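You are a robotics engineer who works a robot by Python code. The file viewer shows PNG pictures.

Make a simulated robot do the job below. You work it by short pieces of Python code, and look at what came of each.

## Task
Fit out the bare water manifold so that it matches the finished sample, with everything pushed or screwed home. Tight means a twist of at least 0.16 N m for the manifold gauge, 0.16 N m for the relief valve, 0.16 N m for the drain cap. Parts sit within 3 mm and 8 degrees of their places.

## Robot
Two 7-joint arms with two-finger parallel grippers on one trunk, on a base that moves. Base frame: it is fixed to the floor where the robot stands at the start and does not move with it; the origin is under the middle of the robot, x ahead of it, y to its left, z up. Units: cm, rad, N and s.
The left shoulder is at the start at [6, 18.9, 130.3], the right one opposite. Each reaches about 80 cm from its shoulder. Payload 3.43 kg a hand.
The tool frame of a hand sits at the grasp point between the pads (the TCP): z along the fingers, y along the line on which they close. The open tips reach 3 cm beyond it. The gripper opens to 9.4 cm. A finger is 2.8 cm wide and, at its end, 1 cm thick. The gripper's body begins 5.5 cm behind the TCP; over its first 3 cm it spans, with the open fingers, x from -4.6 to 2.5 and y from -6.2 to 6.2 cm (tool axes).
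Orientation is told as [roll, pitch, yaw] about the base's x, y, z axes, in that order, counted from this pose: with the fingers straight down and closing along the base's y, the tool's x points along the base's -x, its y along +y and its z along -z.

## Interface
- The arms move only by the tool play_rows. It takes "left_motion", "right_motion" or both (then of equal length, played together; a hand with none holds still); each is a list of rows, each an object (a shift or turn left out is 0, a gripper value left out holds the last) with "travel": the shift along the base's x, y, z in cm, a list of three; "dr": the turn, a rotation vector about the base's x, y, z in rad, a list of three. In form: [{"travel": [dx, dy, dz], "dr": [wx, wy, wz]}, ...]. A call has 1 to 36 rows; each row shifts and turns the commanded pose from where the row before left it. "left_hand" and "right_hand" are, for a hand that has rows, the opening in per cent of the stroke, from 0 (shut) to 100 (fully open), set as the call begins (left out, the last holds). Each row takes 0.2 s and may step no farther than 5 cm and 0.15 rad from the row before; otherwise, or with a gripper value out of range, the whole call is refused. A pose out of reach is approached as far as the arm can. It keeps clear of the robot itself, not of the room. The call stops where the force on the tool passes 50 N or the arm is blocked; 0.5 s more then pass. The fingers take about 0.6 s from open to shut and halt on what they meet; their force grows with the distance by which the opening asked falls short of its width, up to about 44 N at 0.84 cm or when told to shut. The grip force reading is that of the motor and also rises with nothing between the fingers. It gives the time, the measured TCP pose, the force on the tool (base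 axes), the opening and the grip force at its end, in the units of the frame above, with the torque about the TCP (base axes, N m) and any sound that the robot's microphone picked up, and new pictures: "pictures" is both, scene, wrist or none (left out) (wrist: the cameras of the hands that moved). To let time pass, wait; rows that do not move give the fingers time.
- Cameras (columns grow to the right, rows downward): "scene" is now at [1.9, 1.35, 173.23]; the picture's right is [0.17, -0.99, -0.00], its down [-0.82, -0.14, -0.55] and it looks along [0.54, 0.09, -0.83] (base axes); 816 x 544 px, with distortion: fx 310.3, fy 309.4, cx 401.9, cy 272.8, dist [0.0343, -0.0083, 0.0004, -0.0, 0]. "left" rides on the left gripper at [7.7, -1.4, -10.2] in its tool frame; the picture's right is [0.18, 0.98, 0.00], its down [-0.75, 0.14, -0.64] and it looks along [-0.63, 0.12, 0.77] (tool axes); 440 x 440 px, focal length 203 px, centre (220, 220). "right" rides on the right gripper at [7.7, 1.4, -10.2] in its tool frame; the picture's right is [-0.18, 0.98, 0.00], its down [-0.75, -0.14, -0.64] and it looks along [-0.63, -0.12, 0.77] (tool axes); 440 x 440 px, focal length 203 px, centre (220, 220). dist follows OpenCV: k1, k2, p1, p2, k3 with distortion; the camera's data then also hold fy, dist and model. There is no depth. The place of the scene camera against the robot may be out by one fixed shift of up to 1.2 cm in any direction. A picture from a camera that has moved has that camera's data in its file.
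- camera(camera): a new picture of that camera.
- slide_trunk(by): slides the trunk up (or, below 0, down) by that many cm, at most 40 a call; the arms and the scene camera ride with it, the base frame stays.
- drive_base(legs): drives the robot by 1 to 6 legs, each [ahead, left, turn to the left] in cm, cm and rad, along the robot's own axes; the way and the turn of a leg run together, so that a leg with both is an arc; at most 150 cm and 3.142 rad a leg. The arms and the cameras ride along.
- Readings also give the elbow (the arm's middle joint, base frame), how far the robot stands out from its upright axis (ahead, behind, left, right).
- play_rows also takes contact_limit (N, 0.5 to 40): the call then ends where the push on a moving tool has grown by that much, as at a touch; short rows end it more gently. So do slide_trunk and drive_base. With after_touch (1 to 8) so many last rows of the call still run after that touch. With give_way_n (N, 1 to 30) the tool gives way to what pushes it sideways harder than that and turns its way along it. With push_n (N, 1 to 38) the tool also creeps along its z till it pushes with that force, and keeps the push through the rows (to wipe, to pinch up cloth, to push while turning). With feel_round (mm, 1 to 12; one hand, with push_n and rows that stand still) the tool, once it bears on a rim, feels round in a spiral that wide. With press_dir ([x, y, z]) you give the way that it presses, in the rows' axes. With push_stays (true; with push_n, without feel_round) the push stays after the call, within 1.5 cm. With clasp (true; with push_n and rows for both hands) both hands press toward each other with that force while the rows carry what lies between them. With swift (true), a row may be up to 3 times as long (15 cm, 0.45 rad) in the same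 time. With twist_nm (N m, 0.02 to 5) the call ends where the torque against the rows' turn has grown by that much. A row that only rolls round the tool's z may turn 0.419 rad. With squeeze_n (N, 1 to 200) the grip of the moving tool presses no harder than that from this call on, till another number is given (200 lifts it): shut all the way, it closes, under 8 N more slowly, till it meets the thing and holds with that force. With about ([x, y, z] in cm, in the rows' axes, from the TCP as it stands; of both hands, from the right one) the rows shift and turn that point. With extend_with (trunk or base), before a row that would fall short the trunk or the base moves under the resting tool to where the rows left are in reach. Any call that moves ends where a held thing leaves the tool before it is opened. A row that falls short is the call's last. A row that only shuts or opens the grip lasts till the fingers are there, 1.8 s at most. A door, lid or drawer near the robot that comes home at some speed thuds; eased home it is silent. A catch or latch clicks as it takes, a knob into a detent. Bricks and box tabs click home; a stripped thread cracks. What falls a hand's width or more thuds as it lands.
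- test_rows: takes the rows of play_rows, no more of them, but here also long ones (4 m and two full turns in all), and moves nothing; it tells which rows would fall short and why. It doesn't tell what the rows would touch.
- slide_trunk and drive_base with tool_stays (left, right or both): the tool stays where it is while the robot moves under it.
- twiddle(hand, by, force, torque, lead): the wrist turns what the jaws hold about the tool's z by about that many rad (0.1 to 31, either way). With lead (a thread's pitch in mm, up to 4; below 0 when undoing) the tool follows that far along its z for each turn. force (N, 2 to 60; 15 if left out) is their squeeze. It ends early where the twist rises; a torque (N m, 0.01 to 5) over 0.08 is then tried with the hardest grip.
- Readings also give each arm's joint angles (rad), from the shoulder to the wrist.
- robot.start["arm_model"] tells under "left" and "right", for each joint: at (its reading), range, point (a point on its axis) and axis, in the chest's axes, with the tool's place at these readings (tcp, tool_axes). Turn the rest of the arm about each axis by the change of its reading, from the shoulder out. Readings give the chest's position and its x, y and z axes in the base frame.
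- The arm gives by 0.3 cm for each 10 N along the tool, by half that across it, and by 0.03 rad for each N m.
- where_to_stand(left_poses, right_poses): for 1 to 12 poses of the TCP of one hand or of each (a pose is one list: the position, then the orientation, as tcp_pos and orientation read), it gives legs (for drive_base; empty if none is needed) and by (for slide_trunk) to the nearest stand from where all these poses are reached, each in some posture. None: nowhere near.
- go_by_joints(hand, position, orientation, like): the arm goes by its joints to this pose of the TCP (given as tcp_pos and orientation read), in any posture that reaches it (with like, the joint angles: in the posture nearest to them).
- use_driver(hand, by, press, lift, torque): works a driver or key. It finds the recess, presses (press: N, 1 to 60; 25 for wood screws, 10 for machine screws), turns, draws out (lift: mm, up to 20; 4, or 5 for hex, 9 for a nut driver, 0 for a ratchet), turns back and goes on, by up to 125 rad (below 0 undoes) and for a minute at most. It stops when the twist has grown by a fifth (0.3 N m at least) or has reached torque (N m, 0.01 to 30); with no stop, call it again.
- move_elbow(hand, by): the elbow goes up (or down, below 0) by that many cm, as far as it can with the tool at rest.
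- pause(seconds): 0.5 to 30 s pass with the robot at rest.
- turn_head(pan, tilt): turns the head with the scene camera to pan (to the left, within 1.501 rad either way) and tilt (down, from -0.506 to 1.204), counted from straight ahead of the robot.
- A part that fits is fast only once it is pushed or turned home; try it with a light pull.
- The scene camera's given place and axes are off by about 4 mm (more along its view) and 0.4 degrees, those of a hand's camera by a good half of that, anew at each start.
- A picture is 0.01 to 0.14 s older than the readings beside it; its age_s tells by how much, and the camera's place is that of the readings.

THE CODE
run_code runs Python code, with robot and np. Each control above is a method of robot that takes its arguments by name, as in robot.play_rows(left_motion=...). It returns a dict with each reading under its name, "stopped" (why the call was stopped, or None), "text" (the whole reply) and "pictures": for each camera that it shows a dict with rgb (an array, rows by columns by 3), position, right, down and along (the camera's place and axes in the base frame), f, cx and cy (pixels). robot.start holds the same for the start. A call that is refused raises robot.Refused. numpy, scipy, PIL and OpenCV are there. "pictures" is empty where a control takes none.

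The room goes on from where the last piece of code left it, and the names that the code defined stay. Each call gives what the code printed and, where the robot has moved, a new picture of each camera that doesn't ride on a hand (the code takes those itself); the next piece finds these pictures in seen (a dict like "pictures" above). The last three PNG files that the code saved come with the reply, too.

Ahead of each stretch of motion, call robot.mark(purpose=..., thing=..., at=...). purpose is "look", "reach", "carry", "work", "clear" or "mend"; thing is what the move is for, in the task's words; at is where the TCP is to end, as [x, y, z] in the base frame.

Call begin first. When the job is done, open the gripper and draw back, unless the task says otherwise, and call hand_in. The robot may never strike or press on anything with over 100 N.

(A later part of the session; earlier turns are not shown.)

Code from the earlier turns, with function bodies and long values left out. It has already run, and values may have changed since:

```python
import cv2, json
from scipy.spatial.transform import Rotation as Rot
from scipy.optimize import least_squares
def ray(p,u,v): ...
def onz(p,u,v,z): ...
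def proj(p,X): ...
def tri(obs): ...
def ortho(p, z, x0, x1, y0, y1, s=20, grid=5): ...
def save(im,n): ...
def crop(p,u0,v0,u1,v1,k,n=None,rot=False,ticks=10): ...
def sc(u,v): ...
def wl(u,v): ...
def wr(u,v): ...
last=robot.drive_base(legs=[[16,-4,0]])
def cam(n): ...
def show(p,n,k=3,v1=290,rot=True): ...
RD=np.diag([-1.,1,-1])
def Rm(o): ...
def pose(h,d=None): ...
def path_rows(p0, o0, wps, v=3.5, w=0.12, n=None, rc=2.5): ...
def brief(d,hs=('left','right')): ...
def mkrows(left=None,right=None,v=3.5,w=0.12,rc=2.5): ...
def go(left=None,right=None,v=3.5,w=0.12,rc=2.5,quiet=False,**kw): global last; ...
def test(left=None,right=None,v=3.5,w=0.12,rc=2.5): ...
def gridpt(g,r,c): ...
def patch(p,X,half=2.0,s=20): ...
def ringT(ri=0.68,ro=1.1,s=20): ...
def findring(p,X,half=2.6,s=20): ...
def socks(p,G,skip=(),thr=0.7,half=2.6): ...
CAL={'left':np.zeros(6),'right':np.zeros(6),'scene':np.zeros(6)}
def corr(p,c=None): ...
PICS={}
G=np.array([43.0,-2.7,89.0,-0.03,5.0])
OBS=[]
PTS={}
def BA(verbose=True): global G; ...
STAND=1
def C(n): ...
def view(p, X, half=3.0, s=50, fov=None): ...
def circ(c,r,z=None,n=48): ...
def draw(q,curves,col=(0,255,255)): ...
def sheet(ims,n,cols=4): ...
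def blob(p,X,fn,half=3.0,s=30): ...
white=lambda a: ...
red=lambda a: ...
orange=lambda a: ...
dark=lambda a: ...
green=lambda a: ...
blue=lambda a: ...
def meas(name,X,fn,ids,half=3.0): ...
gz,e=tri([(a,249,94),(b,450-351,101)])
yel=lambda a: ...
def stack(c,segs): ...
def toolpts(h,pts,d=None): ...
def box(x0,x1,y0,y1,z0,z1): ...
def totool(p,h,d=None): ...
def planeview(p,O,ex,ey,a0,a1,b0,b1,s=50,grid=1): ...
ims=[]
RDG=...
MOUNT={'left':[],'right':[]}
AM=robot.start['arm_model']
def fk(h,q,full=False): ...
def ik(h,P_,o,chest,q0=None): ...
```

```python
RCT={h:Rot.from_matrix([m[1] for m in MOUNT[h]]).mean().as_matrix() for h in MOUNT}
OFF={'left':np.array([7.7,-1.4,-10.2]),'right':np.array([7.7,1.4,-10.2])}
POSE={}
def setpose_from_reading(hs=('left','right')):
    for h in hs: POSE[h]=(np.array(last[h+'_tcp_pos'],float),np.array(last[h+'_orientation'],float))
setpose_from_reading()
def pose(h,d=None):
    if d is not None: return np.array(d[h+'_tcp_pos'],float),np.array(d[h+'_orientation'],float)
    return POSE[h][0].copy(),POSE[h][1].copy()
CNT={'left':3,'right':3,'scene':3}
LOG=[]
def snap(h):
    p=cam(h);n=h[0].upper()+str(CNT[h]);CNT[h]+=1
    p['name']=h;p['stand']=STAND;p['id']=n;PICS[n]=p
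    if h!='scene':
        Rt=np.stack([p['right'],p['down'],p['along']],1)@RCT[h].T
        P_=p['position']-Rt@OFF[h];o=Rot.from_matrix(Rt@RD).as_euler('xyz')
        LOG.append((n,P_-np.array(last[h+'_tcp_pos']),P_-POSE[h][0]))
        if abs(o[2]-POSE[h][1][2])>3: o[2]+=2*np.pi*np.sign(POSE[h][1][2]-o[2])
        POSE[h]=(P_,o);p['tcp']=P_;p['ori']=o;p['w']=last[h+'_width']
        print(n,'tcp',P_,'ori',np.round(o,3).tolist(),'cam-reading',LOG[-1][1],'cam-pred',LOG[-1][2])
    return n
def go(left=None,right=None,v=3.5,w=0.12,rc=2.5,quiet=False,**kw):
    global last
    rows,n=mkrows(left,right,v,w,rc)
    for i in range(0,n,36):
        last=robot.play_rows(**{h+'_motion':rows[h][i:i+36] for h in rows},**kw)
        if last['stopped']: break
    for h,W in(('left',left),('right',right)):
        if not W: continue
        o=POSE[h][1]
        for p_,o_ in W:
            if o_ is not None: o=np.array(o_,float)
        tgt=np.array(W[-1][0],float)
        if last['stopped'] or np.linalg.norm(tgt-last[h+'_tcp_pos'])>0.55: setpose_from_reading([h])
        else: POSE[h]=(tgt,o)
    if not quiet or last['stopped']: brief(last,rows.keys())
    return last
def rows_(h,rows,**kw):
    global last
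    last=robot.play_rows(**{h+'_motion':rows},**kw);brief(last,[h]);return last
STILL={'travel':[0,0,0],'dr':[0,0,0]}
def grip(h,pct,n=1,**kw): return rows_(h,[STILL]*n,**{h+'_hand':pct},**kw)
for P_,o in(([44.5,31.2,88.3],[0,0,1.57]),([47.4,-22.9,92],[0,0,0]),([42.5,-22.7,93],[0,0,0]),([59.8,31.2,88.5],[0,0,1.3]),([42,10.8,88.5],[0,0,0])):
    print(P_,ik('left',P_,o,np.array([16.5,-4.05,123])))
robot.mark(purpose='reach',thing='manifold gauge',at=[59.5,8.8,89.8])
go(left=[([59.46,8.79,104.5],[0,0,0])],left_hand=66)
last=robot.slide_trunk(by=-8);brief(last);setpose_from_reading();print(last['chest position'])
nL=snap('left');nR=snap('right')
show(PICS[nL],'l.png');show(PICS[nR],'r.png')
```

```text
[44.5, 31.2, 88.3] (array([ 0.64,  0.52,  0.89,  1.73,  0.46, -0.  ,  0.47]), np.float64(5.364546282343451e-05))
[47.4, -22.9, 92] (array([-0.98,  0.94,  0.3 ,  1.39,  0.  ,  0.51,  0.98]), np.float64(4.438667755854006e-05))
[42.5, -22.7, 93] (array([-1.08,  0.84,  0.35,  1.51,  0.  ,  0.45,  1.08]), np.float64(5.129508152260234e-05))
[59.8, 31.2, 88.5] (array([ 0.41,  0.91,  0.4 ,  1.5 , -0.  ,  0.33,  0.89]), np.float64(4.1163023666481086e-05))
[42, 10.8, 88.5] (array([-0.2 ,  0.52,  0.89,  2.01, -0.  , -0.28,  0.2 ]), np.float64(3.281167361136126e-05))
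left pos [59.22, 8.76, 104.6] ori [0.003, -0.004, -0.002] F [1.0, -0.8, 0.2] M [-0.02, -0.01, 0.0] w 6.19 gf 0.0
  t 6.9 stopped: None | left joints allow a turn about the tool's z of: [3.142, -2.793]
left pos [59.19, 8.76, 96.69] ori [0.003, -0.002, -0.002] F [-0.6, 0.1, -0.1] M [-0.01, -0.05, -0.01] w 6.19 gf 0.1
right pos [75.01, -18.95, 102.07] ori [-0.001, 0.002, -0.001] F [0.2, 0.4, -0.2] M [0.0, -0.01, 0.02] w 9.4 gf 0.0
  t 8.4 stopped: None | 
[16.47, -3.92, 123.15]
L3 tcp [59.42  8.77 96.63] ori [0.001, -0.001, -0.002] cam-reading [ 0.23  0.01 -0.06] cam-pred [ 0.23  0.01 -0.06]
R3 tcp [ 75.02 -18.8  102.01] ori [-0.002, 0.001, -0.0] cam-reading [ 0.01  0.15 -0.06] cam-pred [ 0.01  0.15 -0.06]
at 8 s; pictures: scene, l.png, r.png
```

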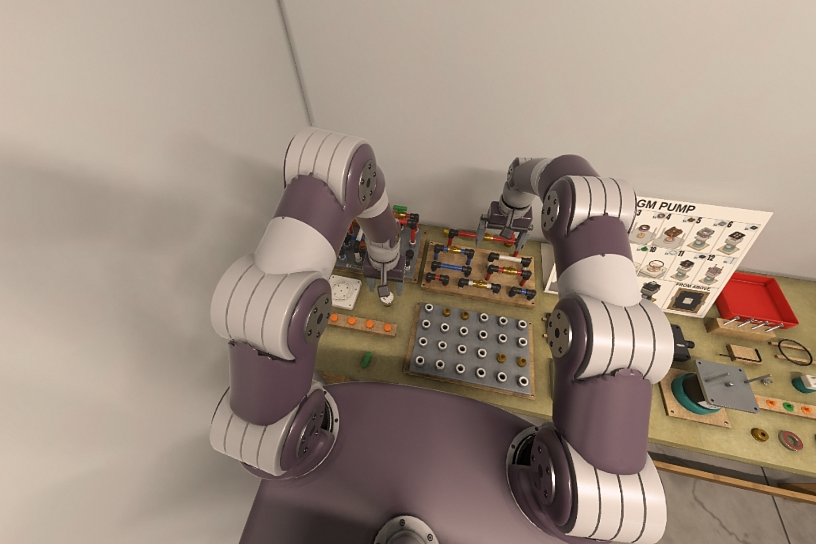

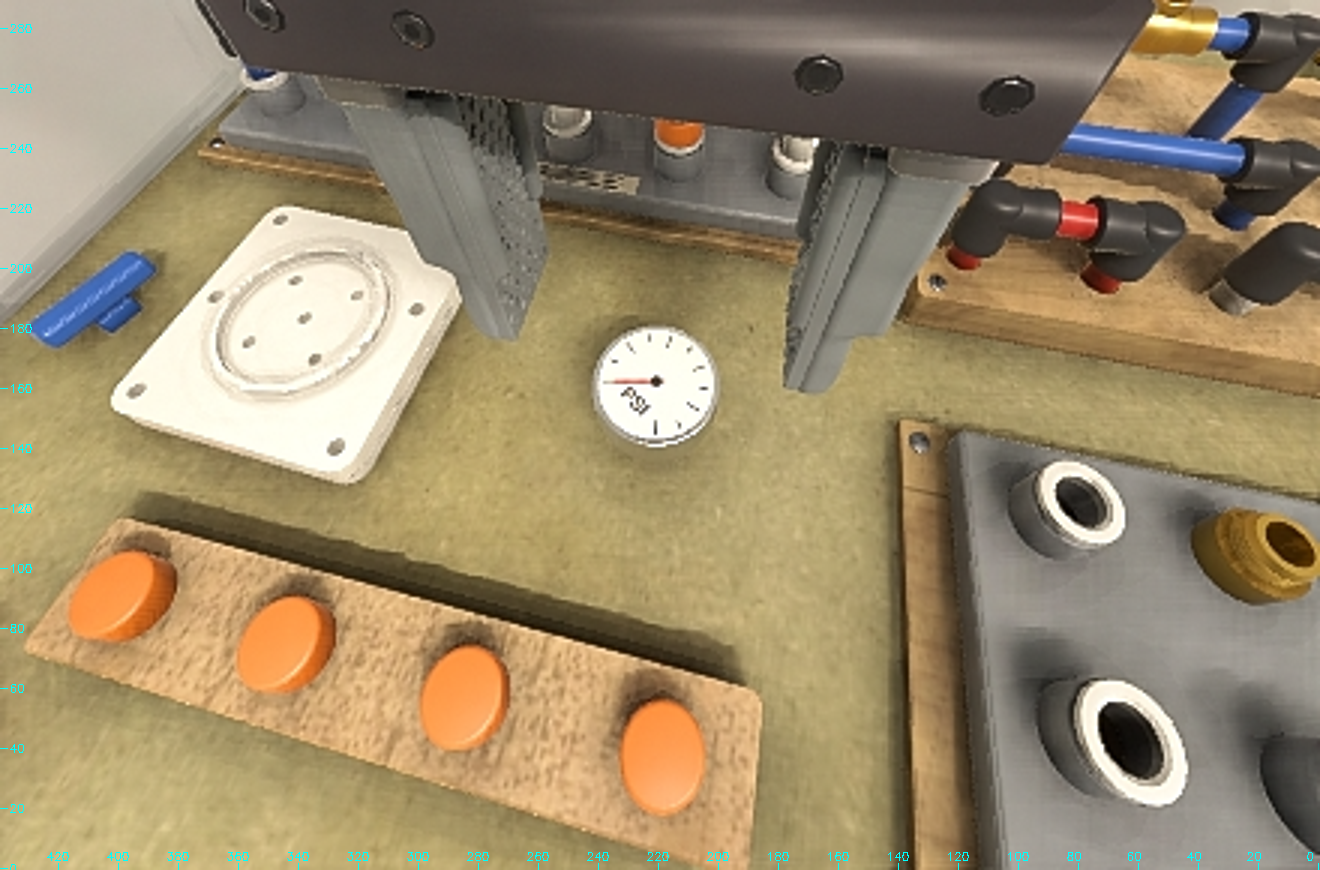

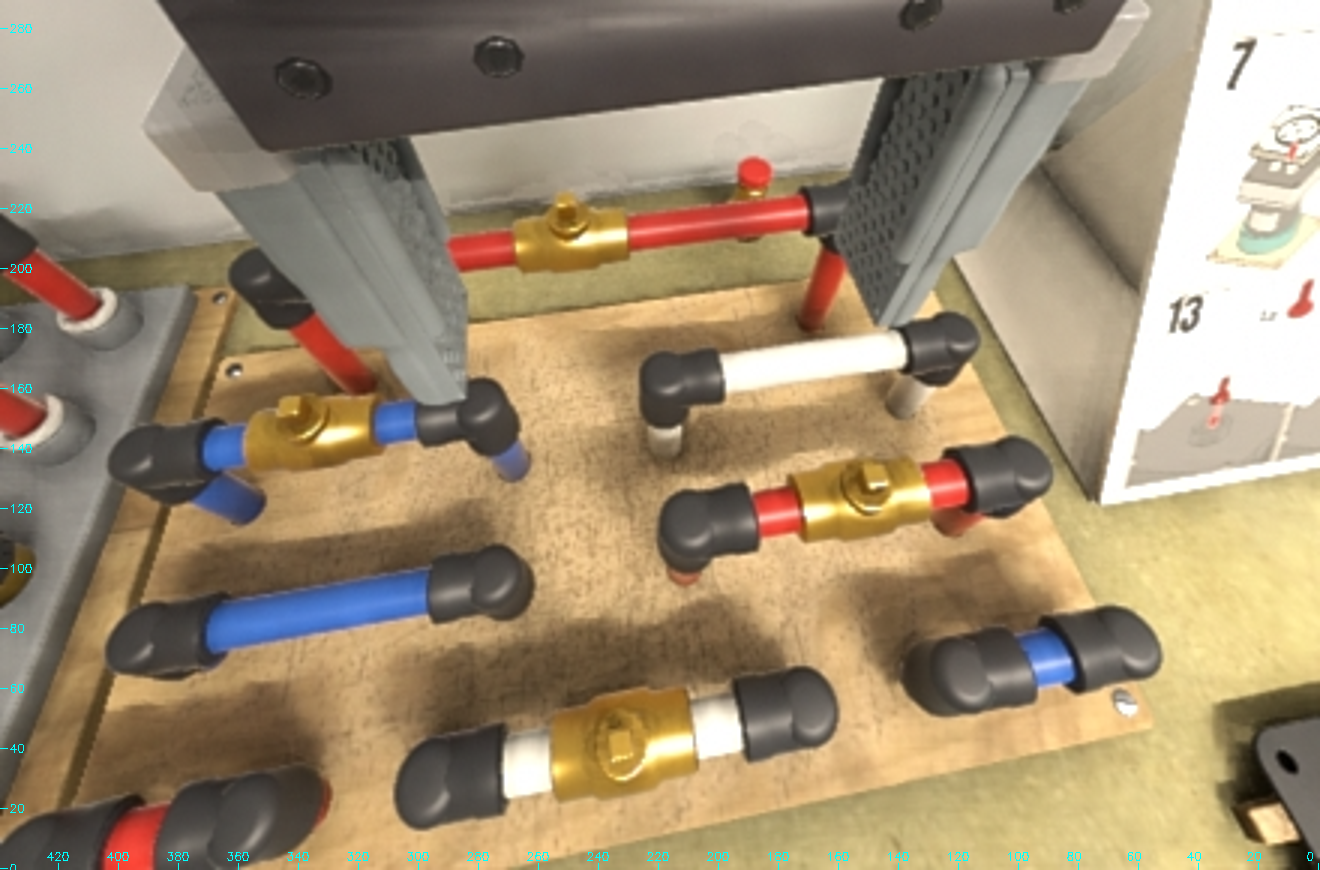

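```python
def darkspot(p,X,half=0.5,s=60):
    q=view(p,X,half,s);a=cv2.GaussianBlur(q['rgb'].astype(np.float32).max(2),(0,0),3)
    w_=np.clip(a.min()+0.45*(np.median(a)-a.min())-a,0,None);v,u=np.indices(a.shape)
    o,d=ray(q,(u*w_).sum()/w_.sum(),(v*w_).sum()/w_.sum());return proj(p,o+d*10)
def addsocks(n,skip=(),thr=0.8):
    o=socks(C(n),G,skip,thr,half=2.0)
    for a,b,uv,Y,q in o: OBS.append((n,(a,b),uv))
    if o: print(n,len(o),'socket offset',np.mean([Y-gridpt(G,a,b) for a,b,uv,Y,q in o],0),'sd',np.std([Y-gridpt(G,a,b) for a,b,uv,Y,q in o],0))
    return o
import inspect
addsocks('L3')
for n in('L1','R1','L3','S1'):
    uv=darkspot(C(n),gz);OBS.append((n,'gauge',uv));print(n,uv,onz(C(n),*uv,gz[2]))
nS=snap('scene');addsocks(nS)
PPS=[.07,.07,.07,.001,.001,.001]
def BA(verbose=True):
    global G
    keys=sorted({k for n,k,uv in OBS if isinstance(k,str)})
    ids=sorted({n for n,k,uv in OBS})
    def unpack(x):
        c={'left':x[:6],'right':x[6:12],'scene':x[12:18]};g=x[18:23];st=x[23:26];i=26
        pp={n:x[i+6*j:i+6*j+6] for j,n in enumerate(ids)};i+=6*len(ids)
        pts={k:x[i+3*j:i+3*j+3] for j,k in enumerate(keys)}
        return c,g,st,pp,pts
    def cams(c,s,pp):
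        o={}
        for n in ids:
            p=PICS[n];q=corr(p,c[p['name']]+pp[n])
            if p['stand']==0:
                Rz=Rm([0,0,s[2]]);q['position']=Rz@q['position']+[s[0],s[1],0]
                for k in('right','down','along'): q[k]=Rz@q[k]
            o[n]=q
        return o
    byid={n:[(k,uv) for m,k,uv in OBS if m==n] for n in ids}
    def res(x):
        c,g,st,pp,pts=unpack(x);o=cams(c,st,pp);r=[]
        for n in ids:
            X=np.array([pts[k] if isinstance(k,str) else gridpt(g,*k) for k,uv in byid[n]])
            r.append(((proj(o[n],X)-np.array([uv for k,uv in byid[n]]))/0.25).ravel())
        for h in('left','right'): r.append(c[h]/np.array([.13,.13,.2,.003,.003,.003]))
        r.append(c['scene']/np.array([.7,.7,.8,.005,.005,.005]))
        r.append([(g[4]-5)/0.003]);r.append(st/np.array([.1,.1,.001]))
        for v in pp.values(): r.append(v/np.array(PPS))
        return np.concatenate(r)
    x0=np.r_[CAL['left'],CAL['right'],CAL['scene'],G,np.zeros(3+6*len(ids))]
    for k in keys: x0=np.r_[x0,PTS[k] if k in PTS else tri([(C(n),*uv) for n,kk,uv in OBS if kk==k])[0]]
    s=least_squares(res,x0,loss='soft_l1',f_scale=2.5,x_scale='jac',max_nfev=12)
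    c,g,st,pp,pts=unpack(s.x);G=g.copy()
    for h in c: CAL[h]=c[h].copy()
    PTS.update({k:v.copy() for k,v in pts.items()})
    sd=np.sqrt(np.diag(np.linalg.pinv(s.jac.T@s.jac)))
    print('G',np.round(g,4).tolist(),'sd',np.round(sd[18:23],3).tolist())
    for i,h in enumerate(c):
        print(h,np.round(c[h],4).tolist(),'sd',np.round(sd[6*i:6*i+3],2).tolist(), 'mount',OFF[h]+RCT[h]@c[h][:3] if h in OFF else '')
    if verbose:
        o=cams(c,st,pp)
        print({n:round(float(np.sqrt(np.mean([np.sum((proj(o[n],pts[k] if isinstance(k,str) else gridpt(g,*k))-uv)**2) for k,uv in byid[n]]))),2) for n in ids})
        print({n:np.round(pp[n][:3],2).tolist() for n in ids},pts)
BA()
uv=darkspot(C('L3'),PTS['gauge']);print(onz(C('L3'),*uv,PTS['gauge'][2]),POSE['left'])
```

```text
L3 2 socket offset [-0.    0.15  0.  ] sd [0.   0.01 0.  ]
L1 [184.77 103.64] [59.45  8.82 88.98]
R1 [394.91 157.22] [59.48  8.78 88.98]
L3 [220.74 162.31] [59.47  8.92 88.98]
S1 [387.24 307.93] [59.47  8.82 88.98]
S3 20 socket offset [-0.01 -0.09  0.  ] sd [0.01 0.01 0.  ]
G [43.1071, -2.7039, 89.1404, -0.0327, 5.0002] sd [0.134, 0.113, 0.14, 0.002, 0.003]
left [-0.0259, 0.0078, -0.1876, 0.0011, 0.0019, 0.0009] sd [0.11, 0.11, 0.16] mount [  7.81  -1.45 -10.35]
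right [0.0281, 0.0018, 0.1304, -0.002, 0.0038, -0.0002] sd [0.11, 0.11, 0.16] mount [  7.61   1.41 -10.1 ]
scene [-0.3742, 0.3876, 0.6767, -0.0012, 0.0043, 0.0037] sd [0.26, 0.27, 0.19] mount 
{'L0': 0.11, 'L1': 0.09, 'L3': 0.11, 'R0': 0.11, 'R1': 0.15, 'S0': 0.08, 'S1': 0.08, 'S2': 0.06, 'S3': 0.06}
{'L0': [0.02, -0.02, -0.02], 'L1': [0.03, 0.03, 0.03], 'L3': [-0.06, -0.0, -0.02], 'R0': [0.07, 0.03, 0.03], 'R1': [-0.06, -0.03, -0.01], 'S0': [0.03, 0.01, -0.0], 'S1': [-0.01, -0.0, 0.01], 'S2': [-0.01, 0.0, -0.0], 'S3': [-0.02, -0.01, 0.0]} {'gauge': array([59.51,  8.87, 88.85])}
[59.52  8.93 88.85] (array([59.42,  8.77, 96.63]), array([ 0., -0., -0.]))
at 8 s; pictures: none, as the robot has not moved
```

```python
go(left=[([59.47,8.91,89.9],[0,0,0])],v=2.5)
grip('left',0,squeeze_n=20)
n=snap('left');nG0=n
uv=darkspot(C(n),PTS['gauge']);print('hub',uv,onz(C(n),*uv,PTS['gauge'][2]))
T=gridpt(G,3,1);print(T)
if 3.5<last['left_width']<4.3:
    robot.mark(purpose='carry',thing='manifold gauge',at=[T[0],T[1],94.0])
    go(left=[([59.47,8.5,95.8],None),([T[0],T[1]+0.5,96.2],None),([T[0],T[1],95.2],None)],v=3)
    n=snap('left');show(PICS[n],'l.png')
```

```text
left pos [59.34, 8.92, 89.96] ori [0.003, 0.002, -0.001] F [-0.1, 0.4, -0.5] M [-0.01, 0.0, -0.04] w 6.19 gf 0.0
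  t 9.8 stopped: None | left joints allow a turn about the tool's z of: [3.142, -2.793]
left pos [59.33, 8.97, 90.01] ori [-0.003, -0.003, 0.003] F [-0.1, 0.6, 0.6] M [-0.02, 0.03, 0.02] w 0.03 gf 34.4
  t 12.9 stopped: None | left joints allow a turn about the tool's z of: [3.142, -2.793]
L4 tcp [59.54  8.86 89.84] ori [-0.002, -0.0, 0.004] cam-reading [ 0.21 -0.11 -0.17] cam-pred [ 0.07 -0.05 -0.06]
hub [219.8  203.47] [59.58  8.9  88.85]
[57.94 -8.19 89.14]
at 13 s; pictures: scene
```

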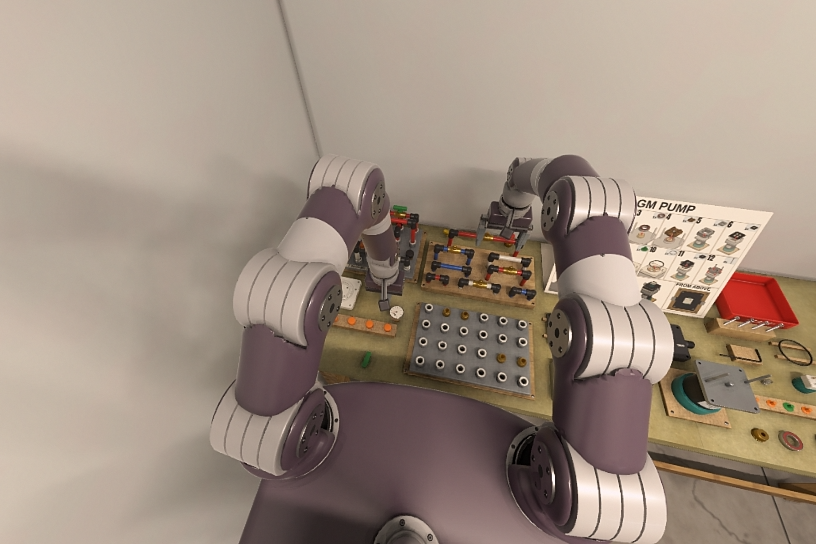

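```python
show(PICS['L4'],'l.png');nS=snap('scene');crop(PICS[nS],340,270,450,350,10,'s.png');crop(PICS['S3'],340,270,450,350,10,'s0.png')
print(last['text'])
```

```text
time_s: 12.9
left_tcp_pos: [59.33, 8.97, 90.01]
left_orientation: [-0.003, -0.003, 0.003]
left_force: [-0.1, 0.6, 0.6]
left_mean force: [-0.02, -0.21, -0.01]
left_moment: [-0.02, 0.03, 0.02]
left_width: 0.03
left_finger_force: 34.4
left_joint angles: [-0.154, 0.778, 0.49, 1.627, 0.009, 0.243, 0.152]
left_elbow: [49.52, 10.84, 136.28]
right_tcp_pos: [75.04, -19.09, 101.97]
right_orientation: [-0.001, 0.002, -0.001]
right_force: [0.0, -0.2, 0.9]
right_mean force: [0.09, -0.09, -0.07]
right_moment: [0.01, 0.03, 0.02]
right_width: 9.4
right_finger_force: 0.0
right_joint angles: [-0.077, 0.948, 0.211, 1.035, 0.0, 0.946, 0.077]
right_elbow: [50.74, -20.69, 135.45]
left joints allow a turn about the tool's z of: [3.142, -2.793]
trunk travel left (down, up): [-80.4, 18.6]
robot x, y, heading: [16.15, -4.04, -0.001]
stands out: [63.5, 26.0, 26.4, 25.9]
chest position: [16.51, -3.92, 123.15]
chest axes: [[1.0, -0.0018, -0.0024], [0.0018, 1.0, 0.0], [0.0024, -0.0001, 1.0]]
head pan, tilt: [0.171, 0.983]
at 13 s; pictures: l.png, s.png, s0.png
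```

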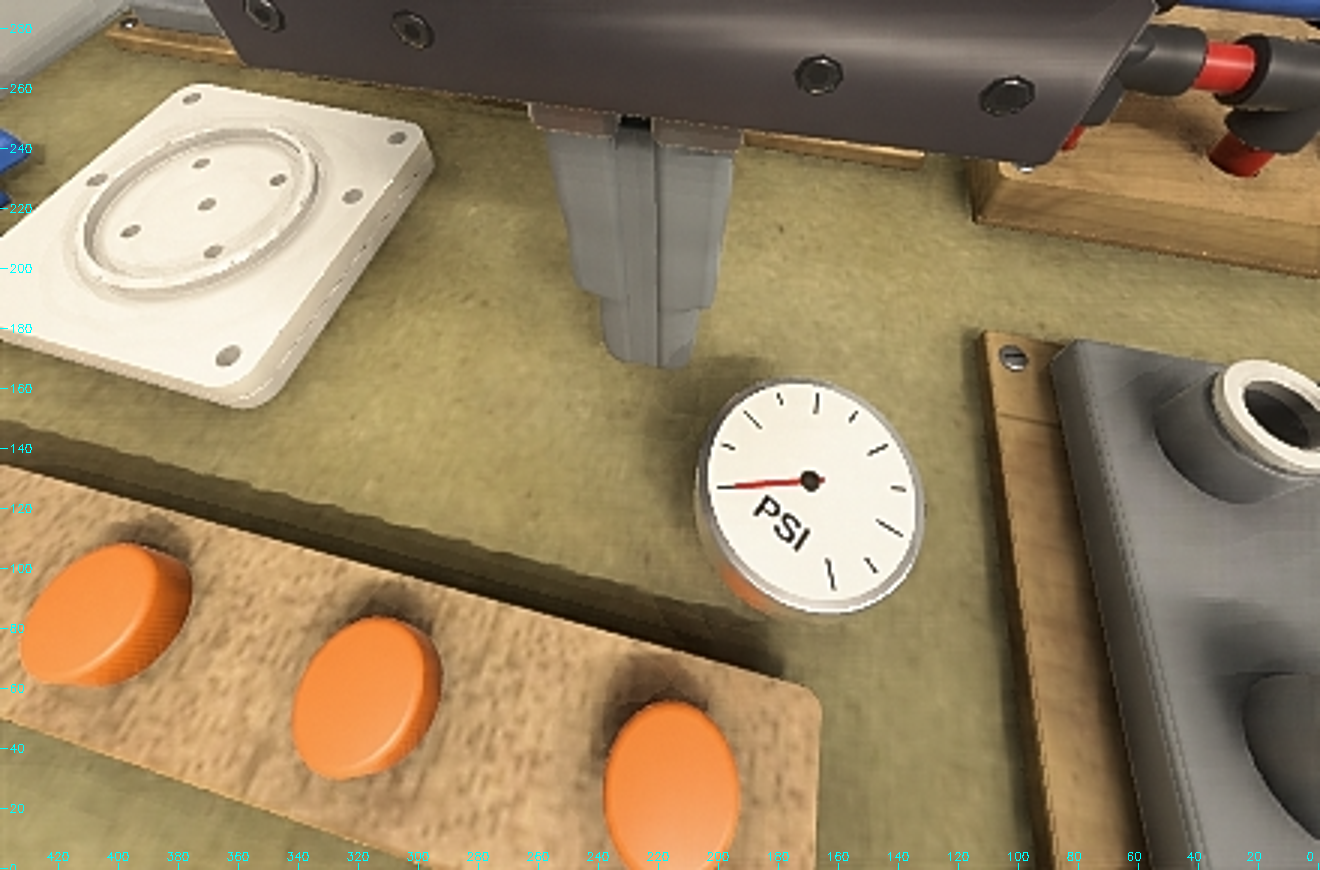

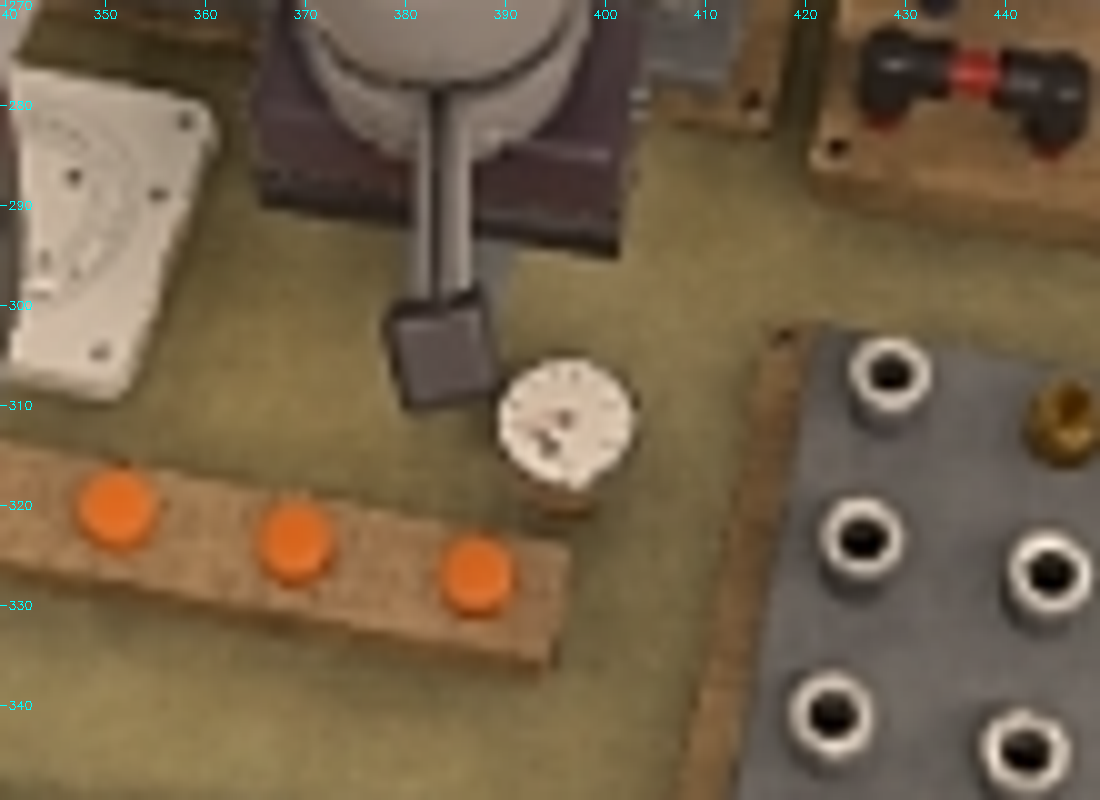

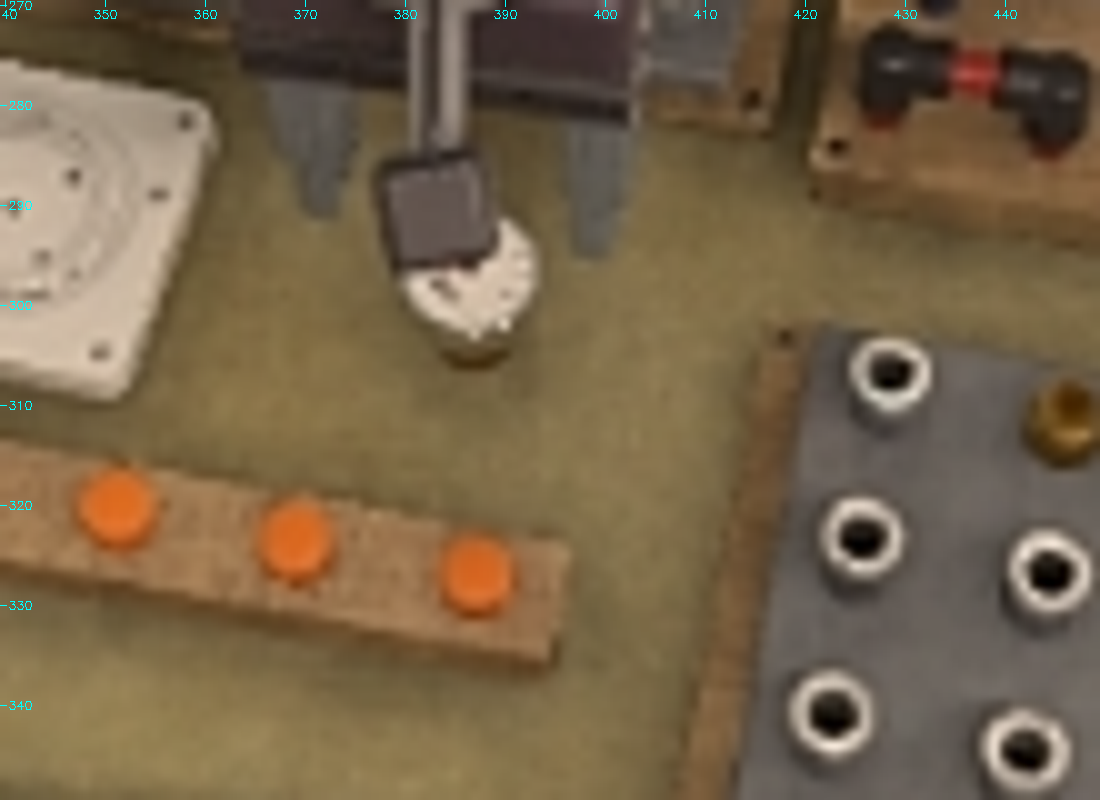

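```python
a=crop(PICS['L4'],185,155,265,260,9,rot=True,ticks=0);b=crop(PICS['L3'],245,165,335,270,9,rot=True,ticks=0)
sheet([a,b],'a.png')
a=crop(PICS['L3'],110,145,190,250,9,rot=True,ticks=0);b=crop(PICS['R3'],80,170,170,275,9,rot=True,ticks=0)
sheet([a,b],'b.png')
X0=onz(C('L4'),169.5,129,88.85);uv=darkspot(C('L4'),X0,0.4);g2=onz(C('L4'),*uv,88.85);print(uv,g2)
print(tri([(C('L4'),*uv),(C(nS),*darkspot(C(nS),g2))]))
ims=[]
for n,c in(('L4',g2),('L3',[59.52,8.93,88.85]),('R1',[59.5,8.87,88.85])):
    q=view(C(n),np.array(c)-[0,0,1],3,75);ims.append(draw(q,stack(c,[(2.0,87.5,88.8),(1.15,85.1,86.6)])))
sheet(ims,'c.png')
```

```text
[169.38 129.29] [55.37  5.38 88.85]
(array([55.37,  5.38, 88.87]), [0.0, 0.0])
at 13 s; pictures: a.png, b.png, c.png
```

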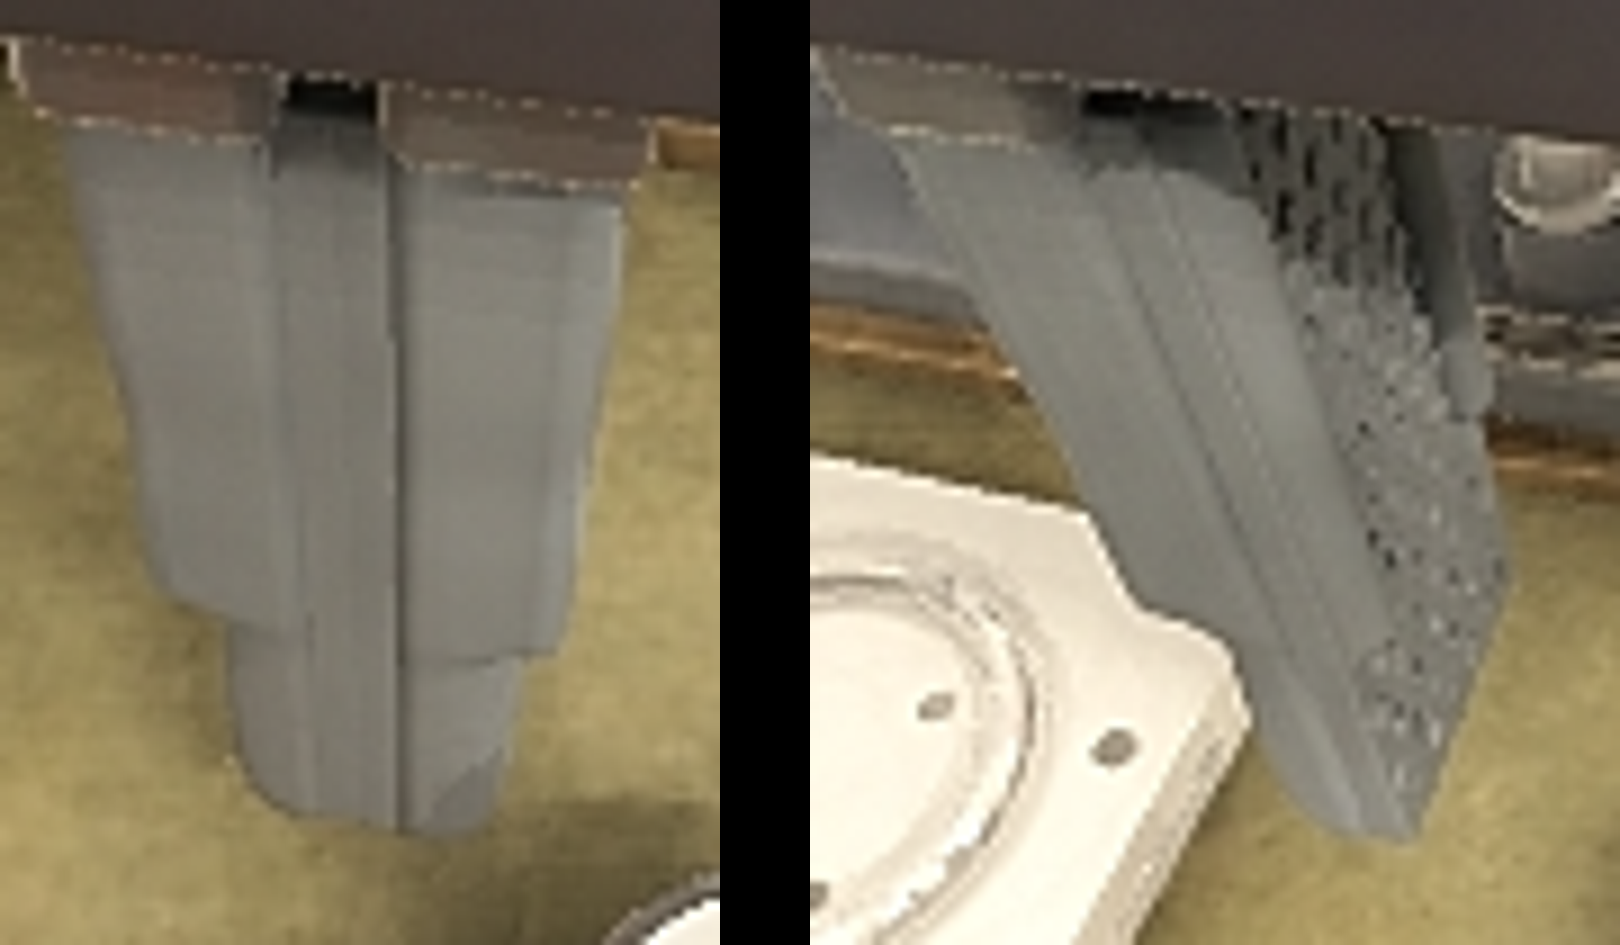

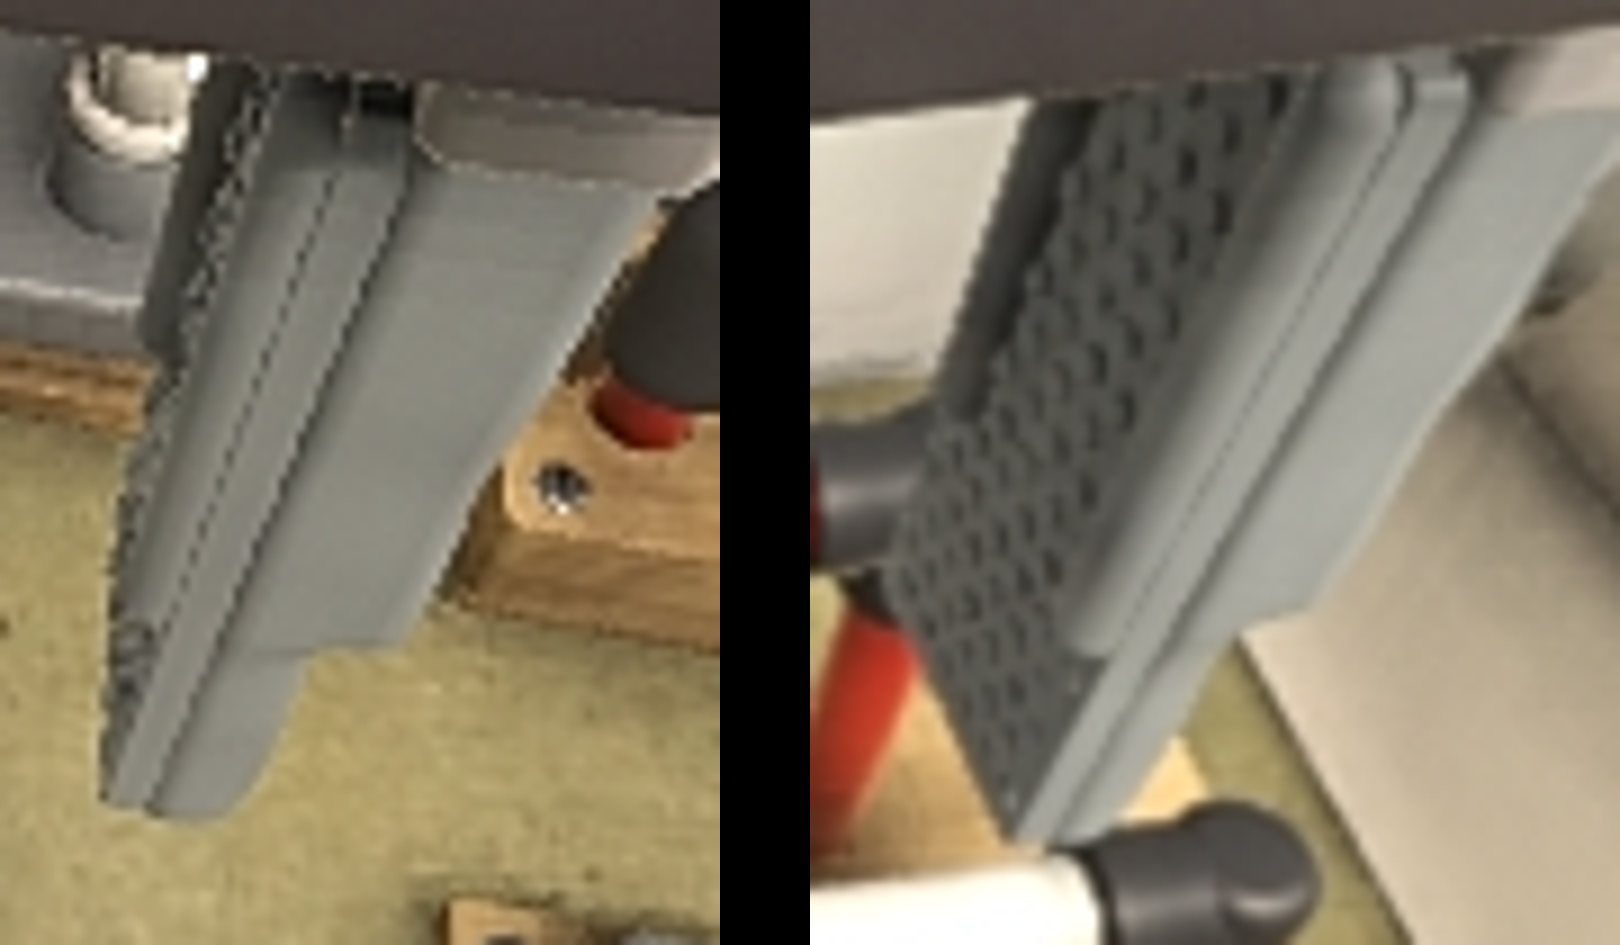

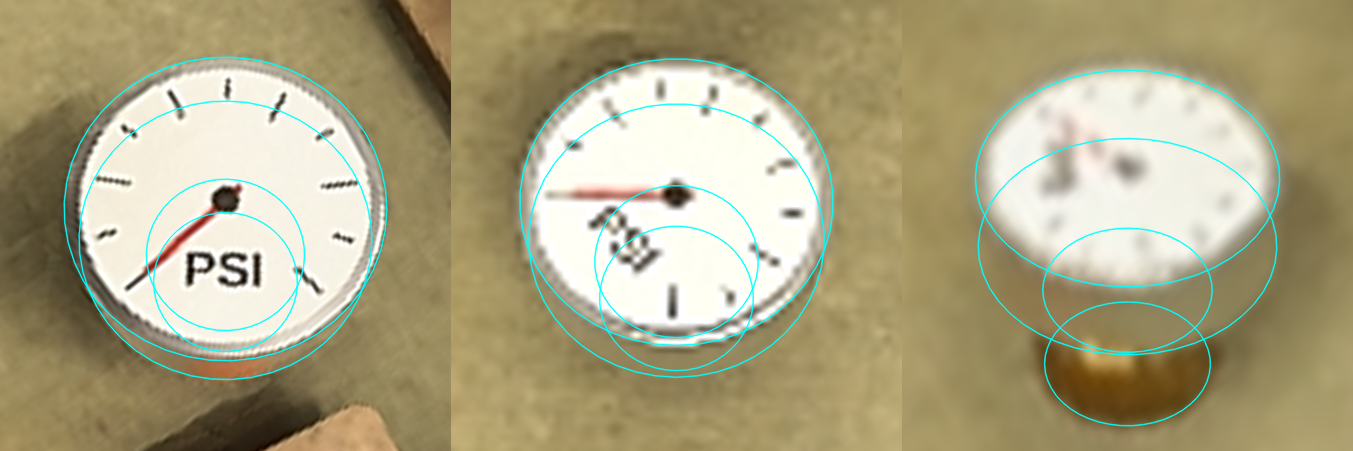

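```python
for n,c in(('L4',g2),('L3',np.array([59.52,8.93,88.85]))):
    im=patch(C(n),c,1.8,40).astype(float);m=(im[...,0]>1.5*im[...,1])&(im[...,0]>120);i,j=np.nonzero(m);rr=np.hypot(i-72,j-72);k=(rr>20)&(rr<62)
    print(n,'needle angle',np.degrees(np.arctan2(-(j[k]-72).mean(),-(i[k]-72).mean())))
robot.mark(purpose='mend',thing='manifold gauge',at=[55.35,5.38,89.6])
go(left=[([59.5,8.86,94.2],[0,0,0]),([55.35,5.38,94.6],None),([55.35,5.38,89.6],None)],v=2.5,rc=1.8,left_hand=62)
n=snap('left');show(PICS[n],'l.png')
uv=darkspot(C(n),g2,0.4);print(onz(C(n),*uv,88.85))
```

```text
L4 needle angle 104.96204821803146
L3 needle angle 101.2198354004997
left pos [55.27, 5.42, 89.72] ori [-0.001, 0.002, 0.004] F [-0.3, 0.3, -0.2] M [0.02, 0.01, 0.02] w 5.8 gf 0.1
  t 14.9 stopped: None | left joints allow a turn about the tool's z of: [3.316, -2.618]
L5 tcp [55.53  5.39 89.66] ori [-0.003, -0.001, 0.005] cam-reading [ 0.26 -0.03 -0.06] cam-pred [0.18 0.01 0.06]
[55.45  5.43 88.85]
at 15 s; pictures: scene, l.png
```

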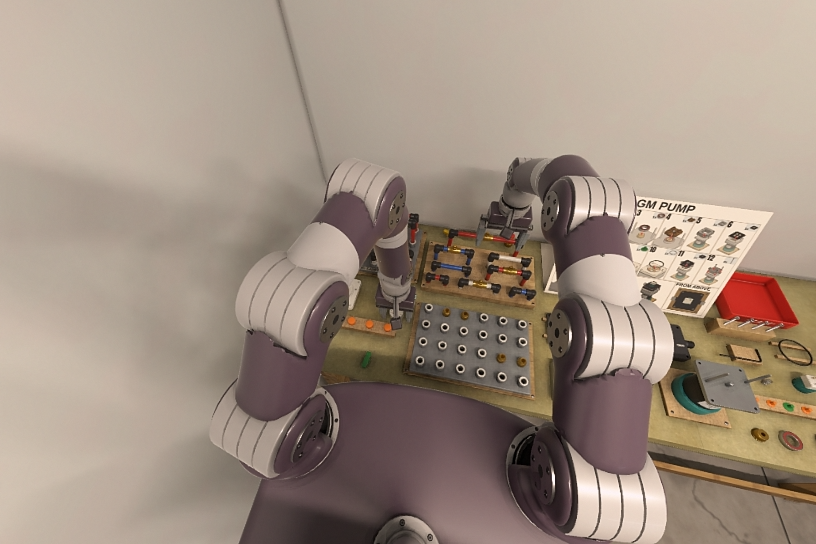

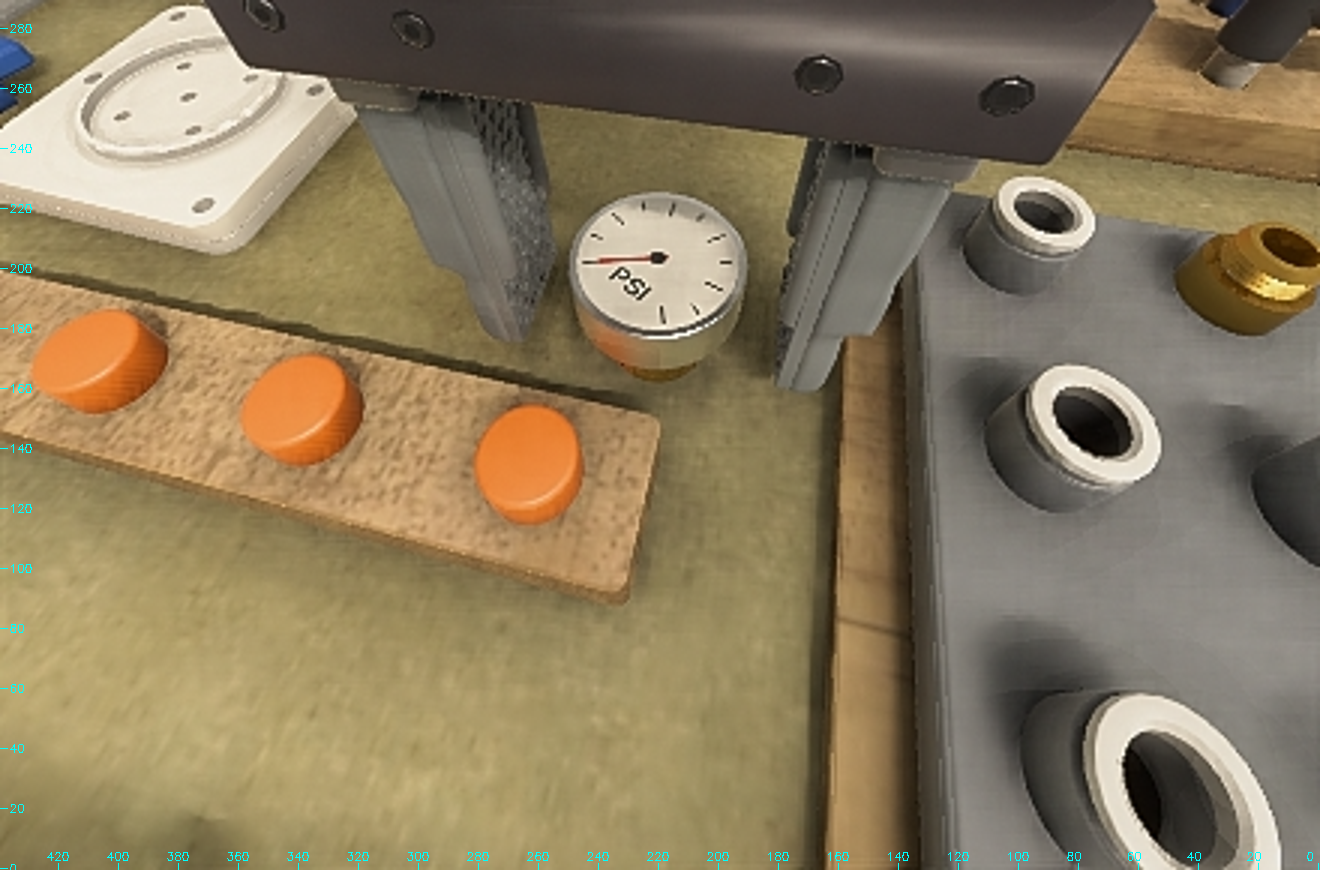

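```python
grip('left',38)
n=snap('left');show(PICS[n],'l.png')
uv=darkspot(C(n),g2,0.4);print(onz(C(n),*uv,88.85))
```

```text
left pos [55.25, 5.44, 89.69] ori [-0.001, -0.001, -0.005] F [-0.6, 1.0, -0.6] M [-0.01, -0.01, 0.03] w 3.86 gf 15.8
  t 16.5 stopped: None | left joints allow a turn about the tool's z of: [3.316, -2.618]
L6 tcp [55.52  5.42 89.59] ori [-0.001, -0.002, -0.004] cam-reading [ 0.27 -0.02 -0.1 ] cam-pred [-0.01  0.03 -0.07]
[55.47  5.45 88.85]
at 16 s; pictures: scene, l.png
```

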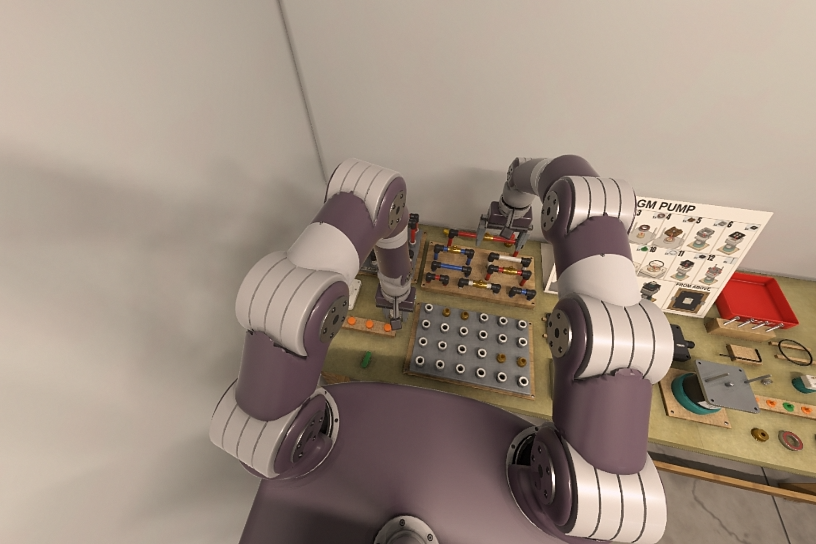

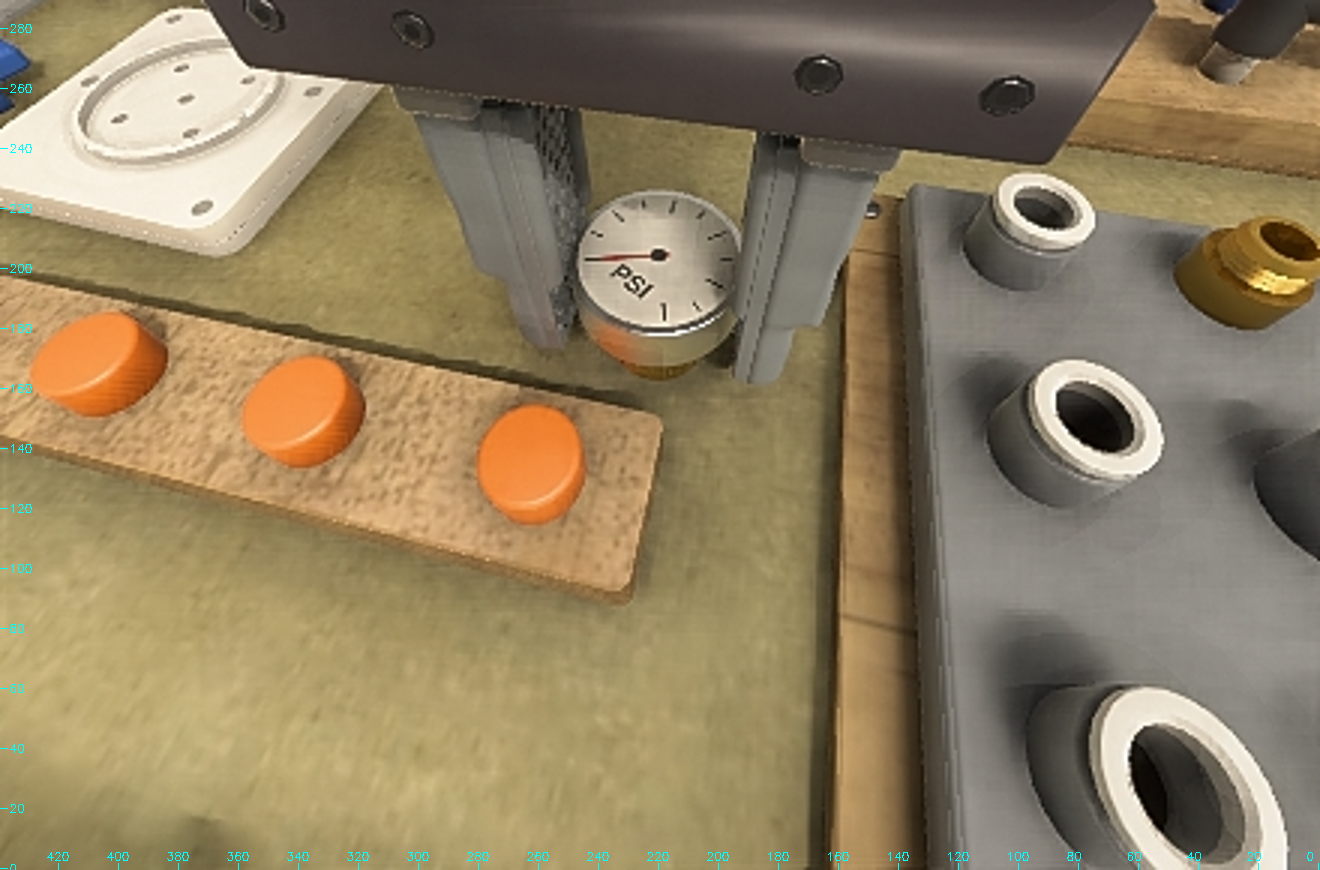

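```python
T=gridpt(G,3,1)
robot.mark(purpose='carry',thing='manifold gauge',at=[T[0],T[1],93.5])
go(left=[([55.6,5.2,95.6],[0,0,0]),([T[0],T[1]+0.3,95.6],None),([T[0],T[1],94.4],None)],v=3)
n=snap('left');show(PICS[n],'l.png')
o=addsocks(n)
P_=POSE['left'][0];hub=P_+[-0.05,0.03,88.85-89.59]
uv=darkspot(C(n),hub,0.4);print('hub',uv,onz(C(n),*uv,hub[2]),'target',T)
```

```text
left pos [57.28, -8.1, 94.64] ori [-0.001, -0.002, 0.005] F [0.2, -0.1, -0.5] M [-0.01, -0.02, 0.03] w 3.86 gf 15.4
  t 19.3 stopped: None | left joints allow a turn about the tool's z of: [3.491, -2.269]
L7 tcp [57.66 -8.23 94.5 ] ori [0.001, -0.003, 0.007] cam-reading [ 0.38 -0.13 -0.14] cam-pred [ 0.38 -0.13 -0.14]
L7 7 socket offset [0.13 0.03 0.  ] sd [0.02 0.01 0.  ]
hub [219.81 204.41] [57.61 -8.2  93.76] target [57.94 -8.19 89.14]
at 19 s; pictures: scene, l.png
```

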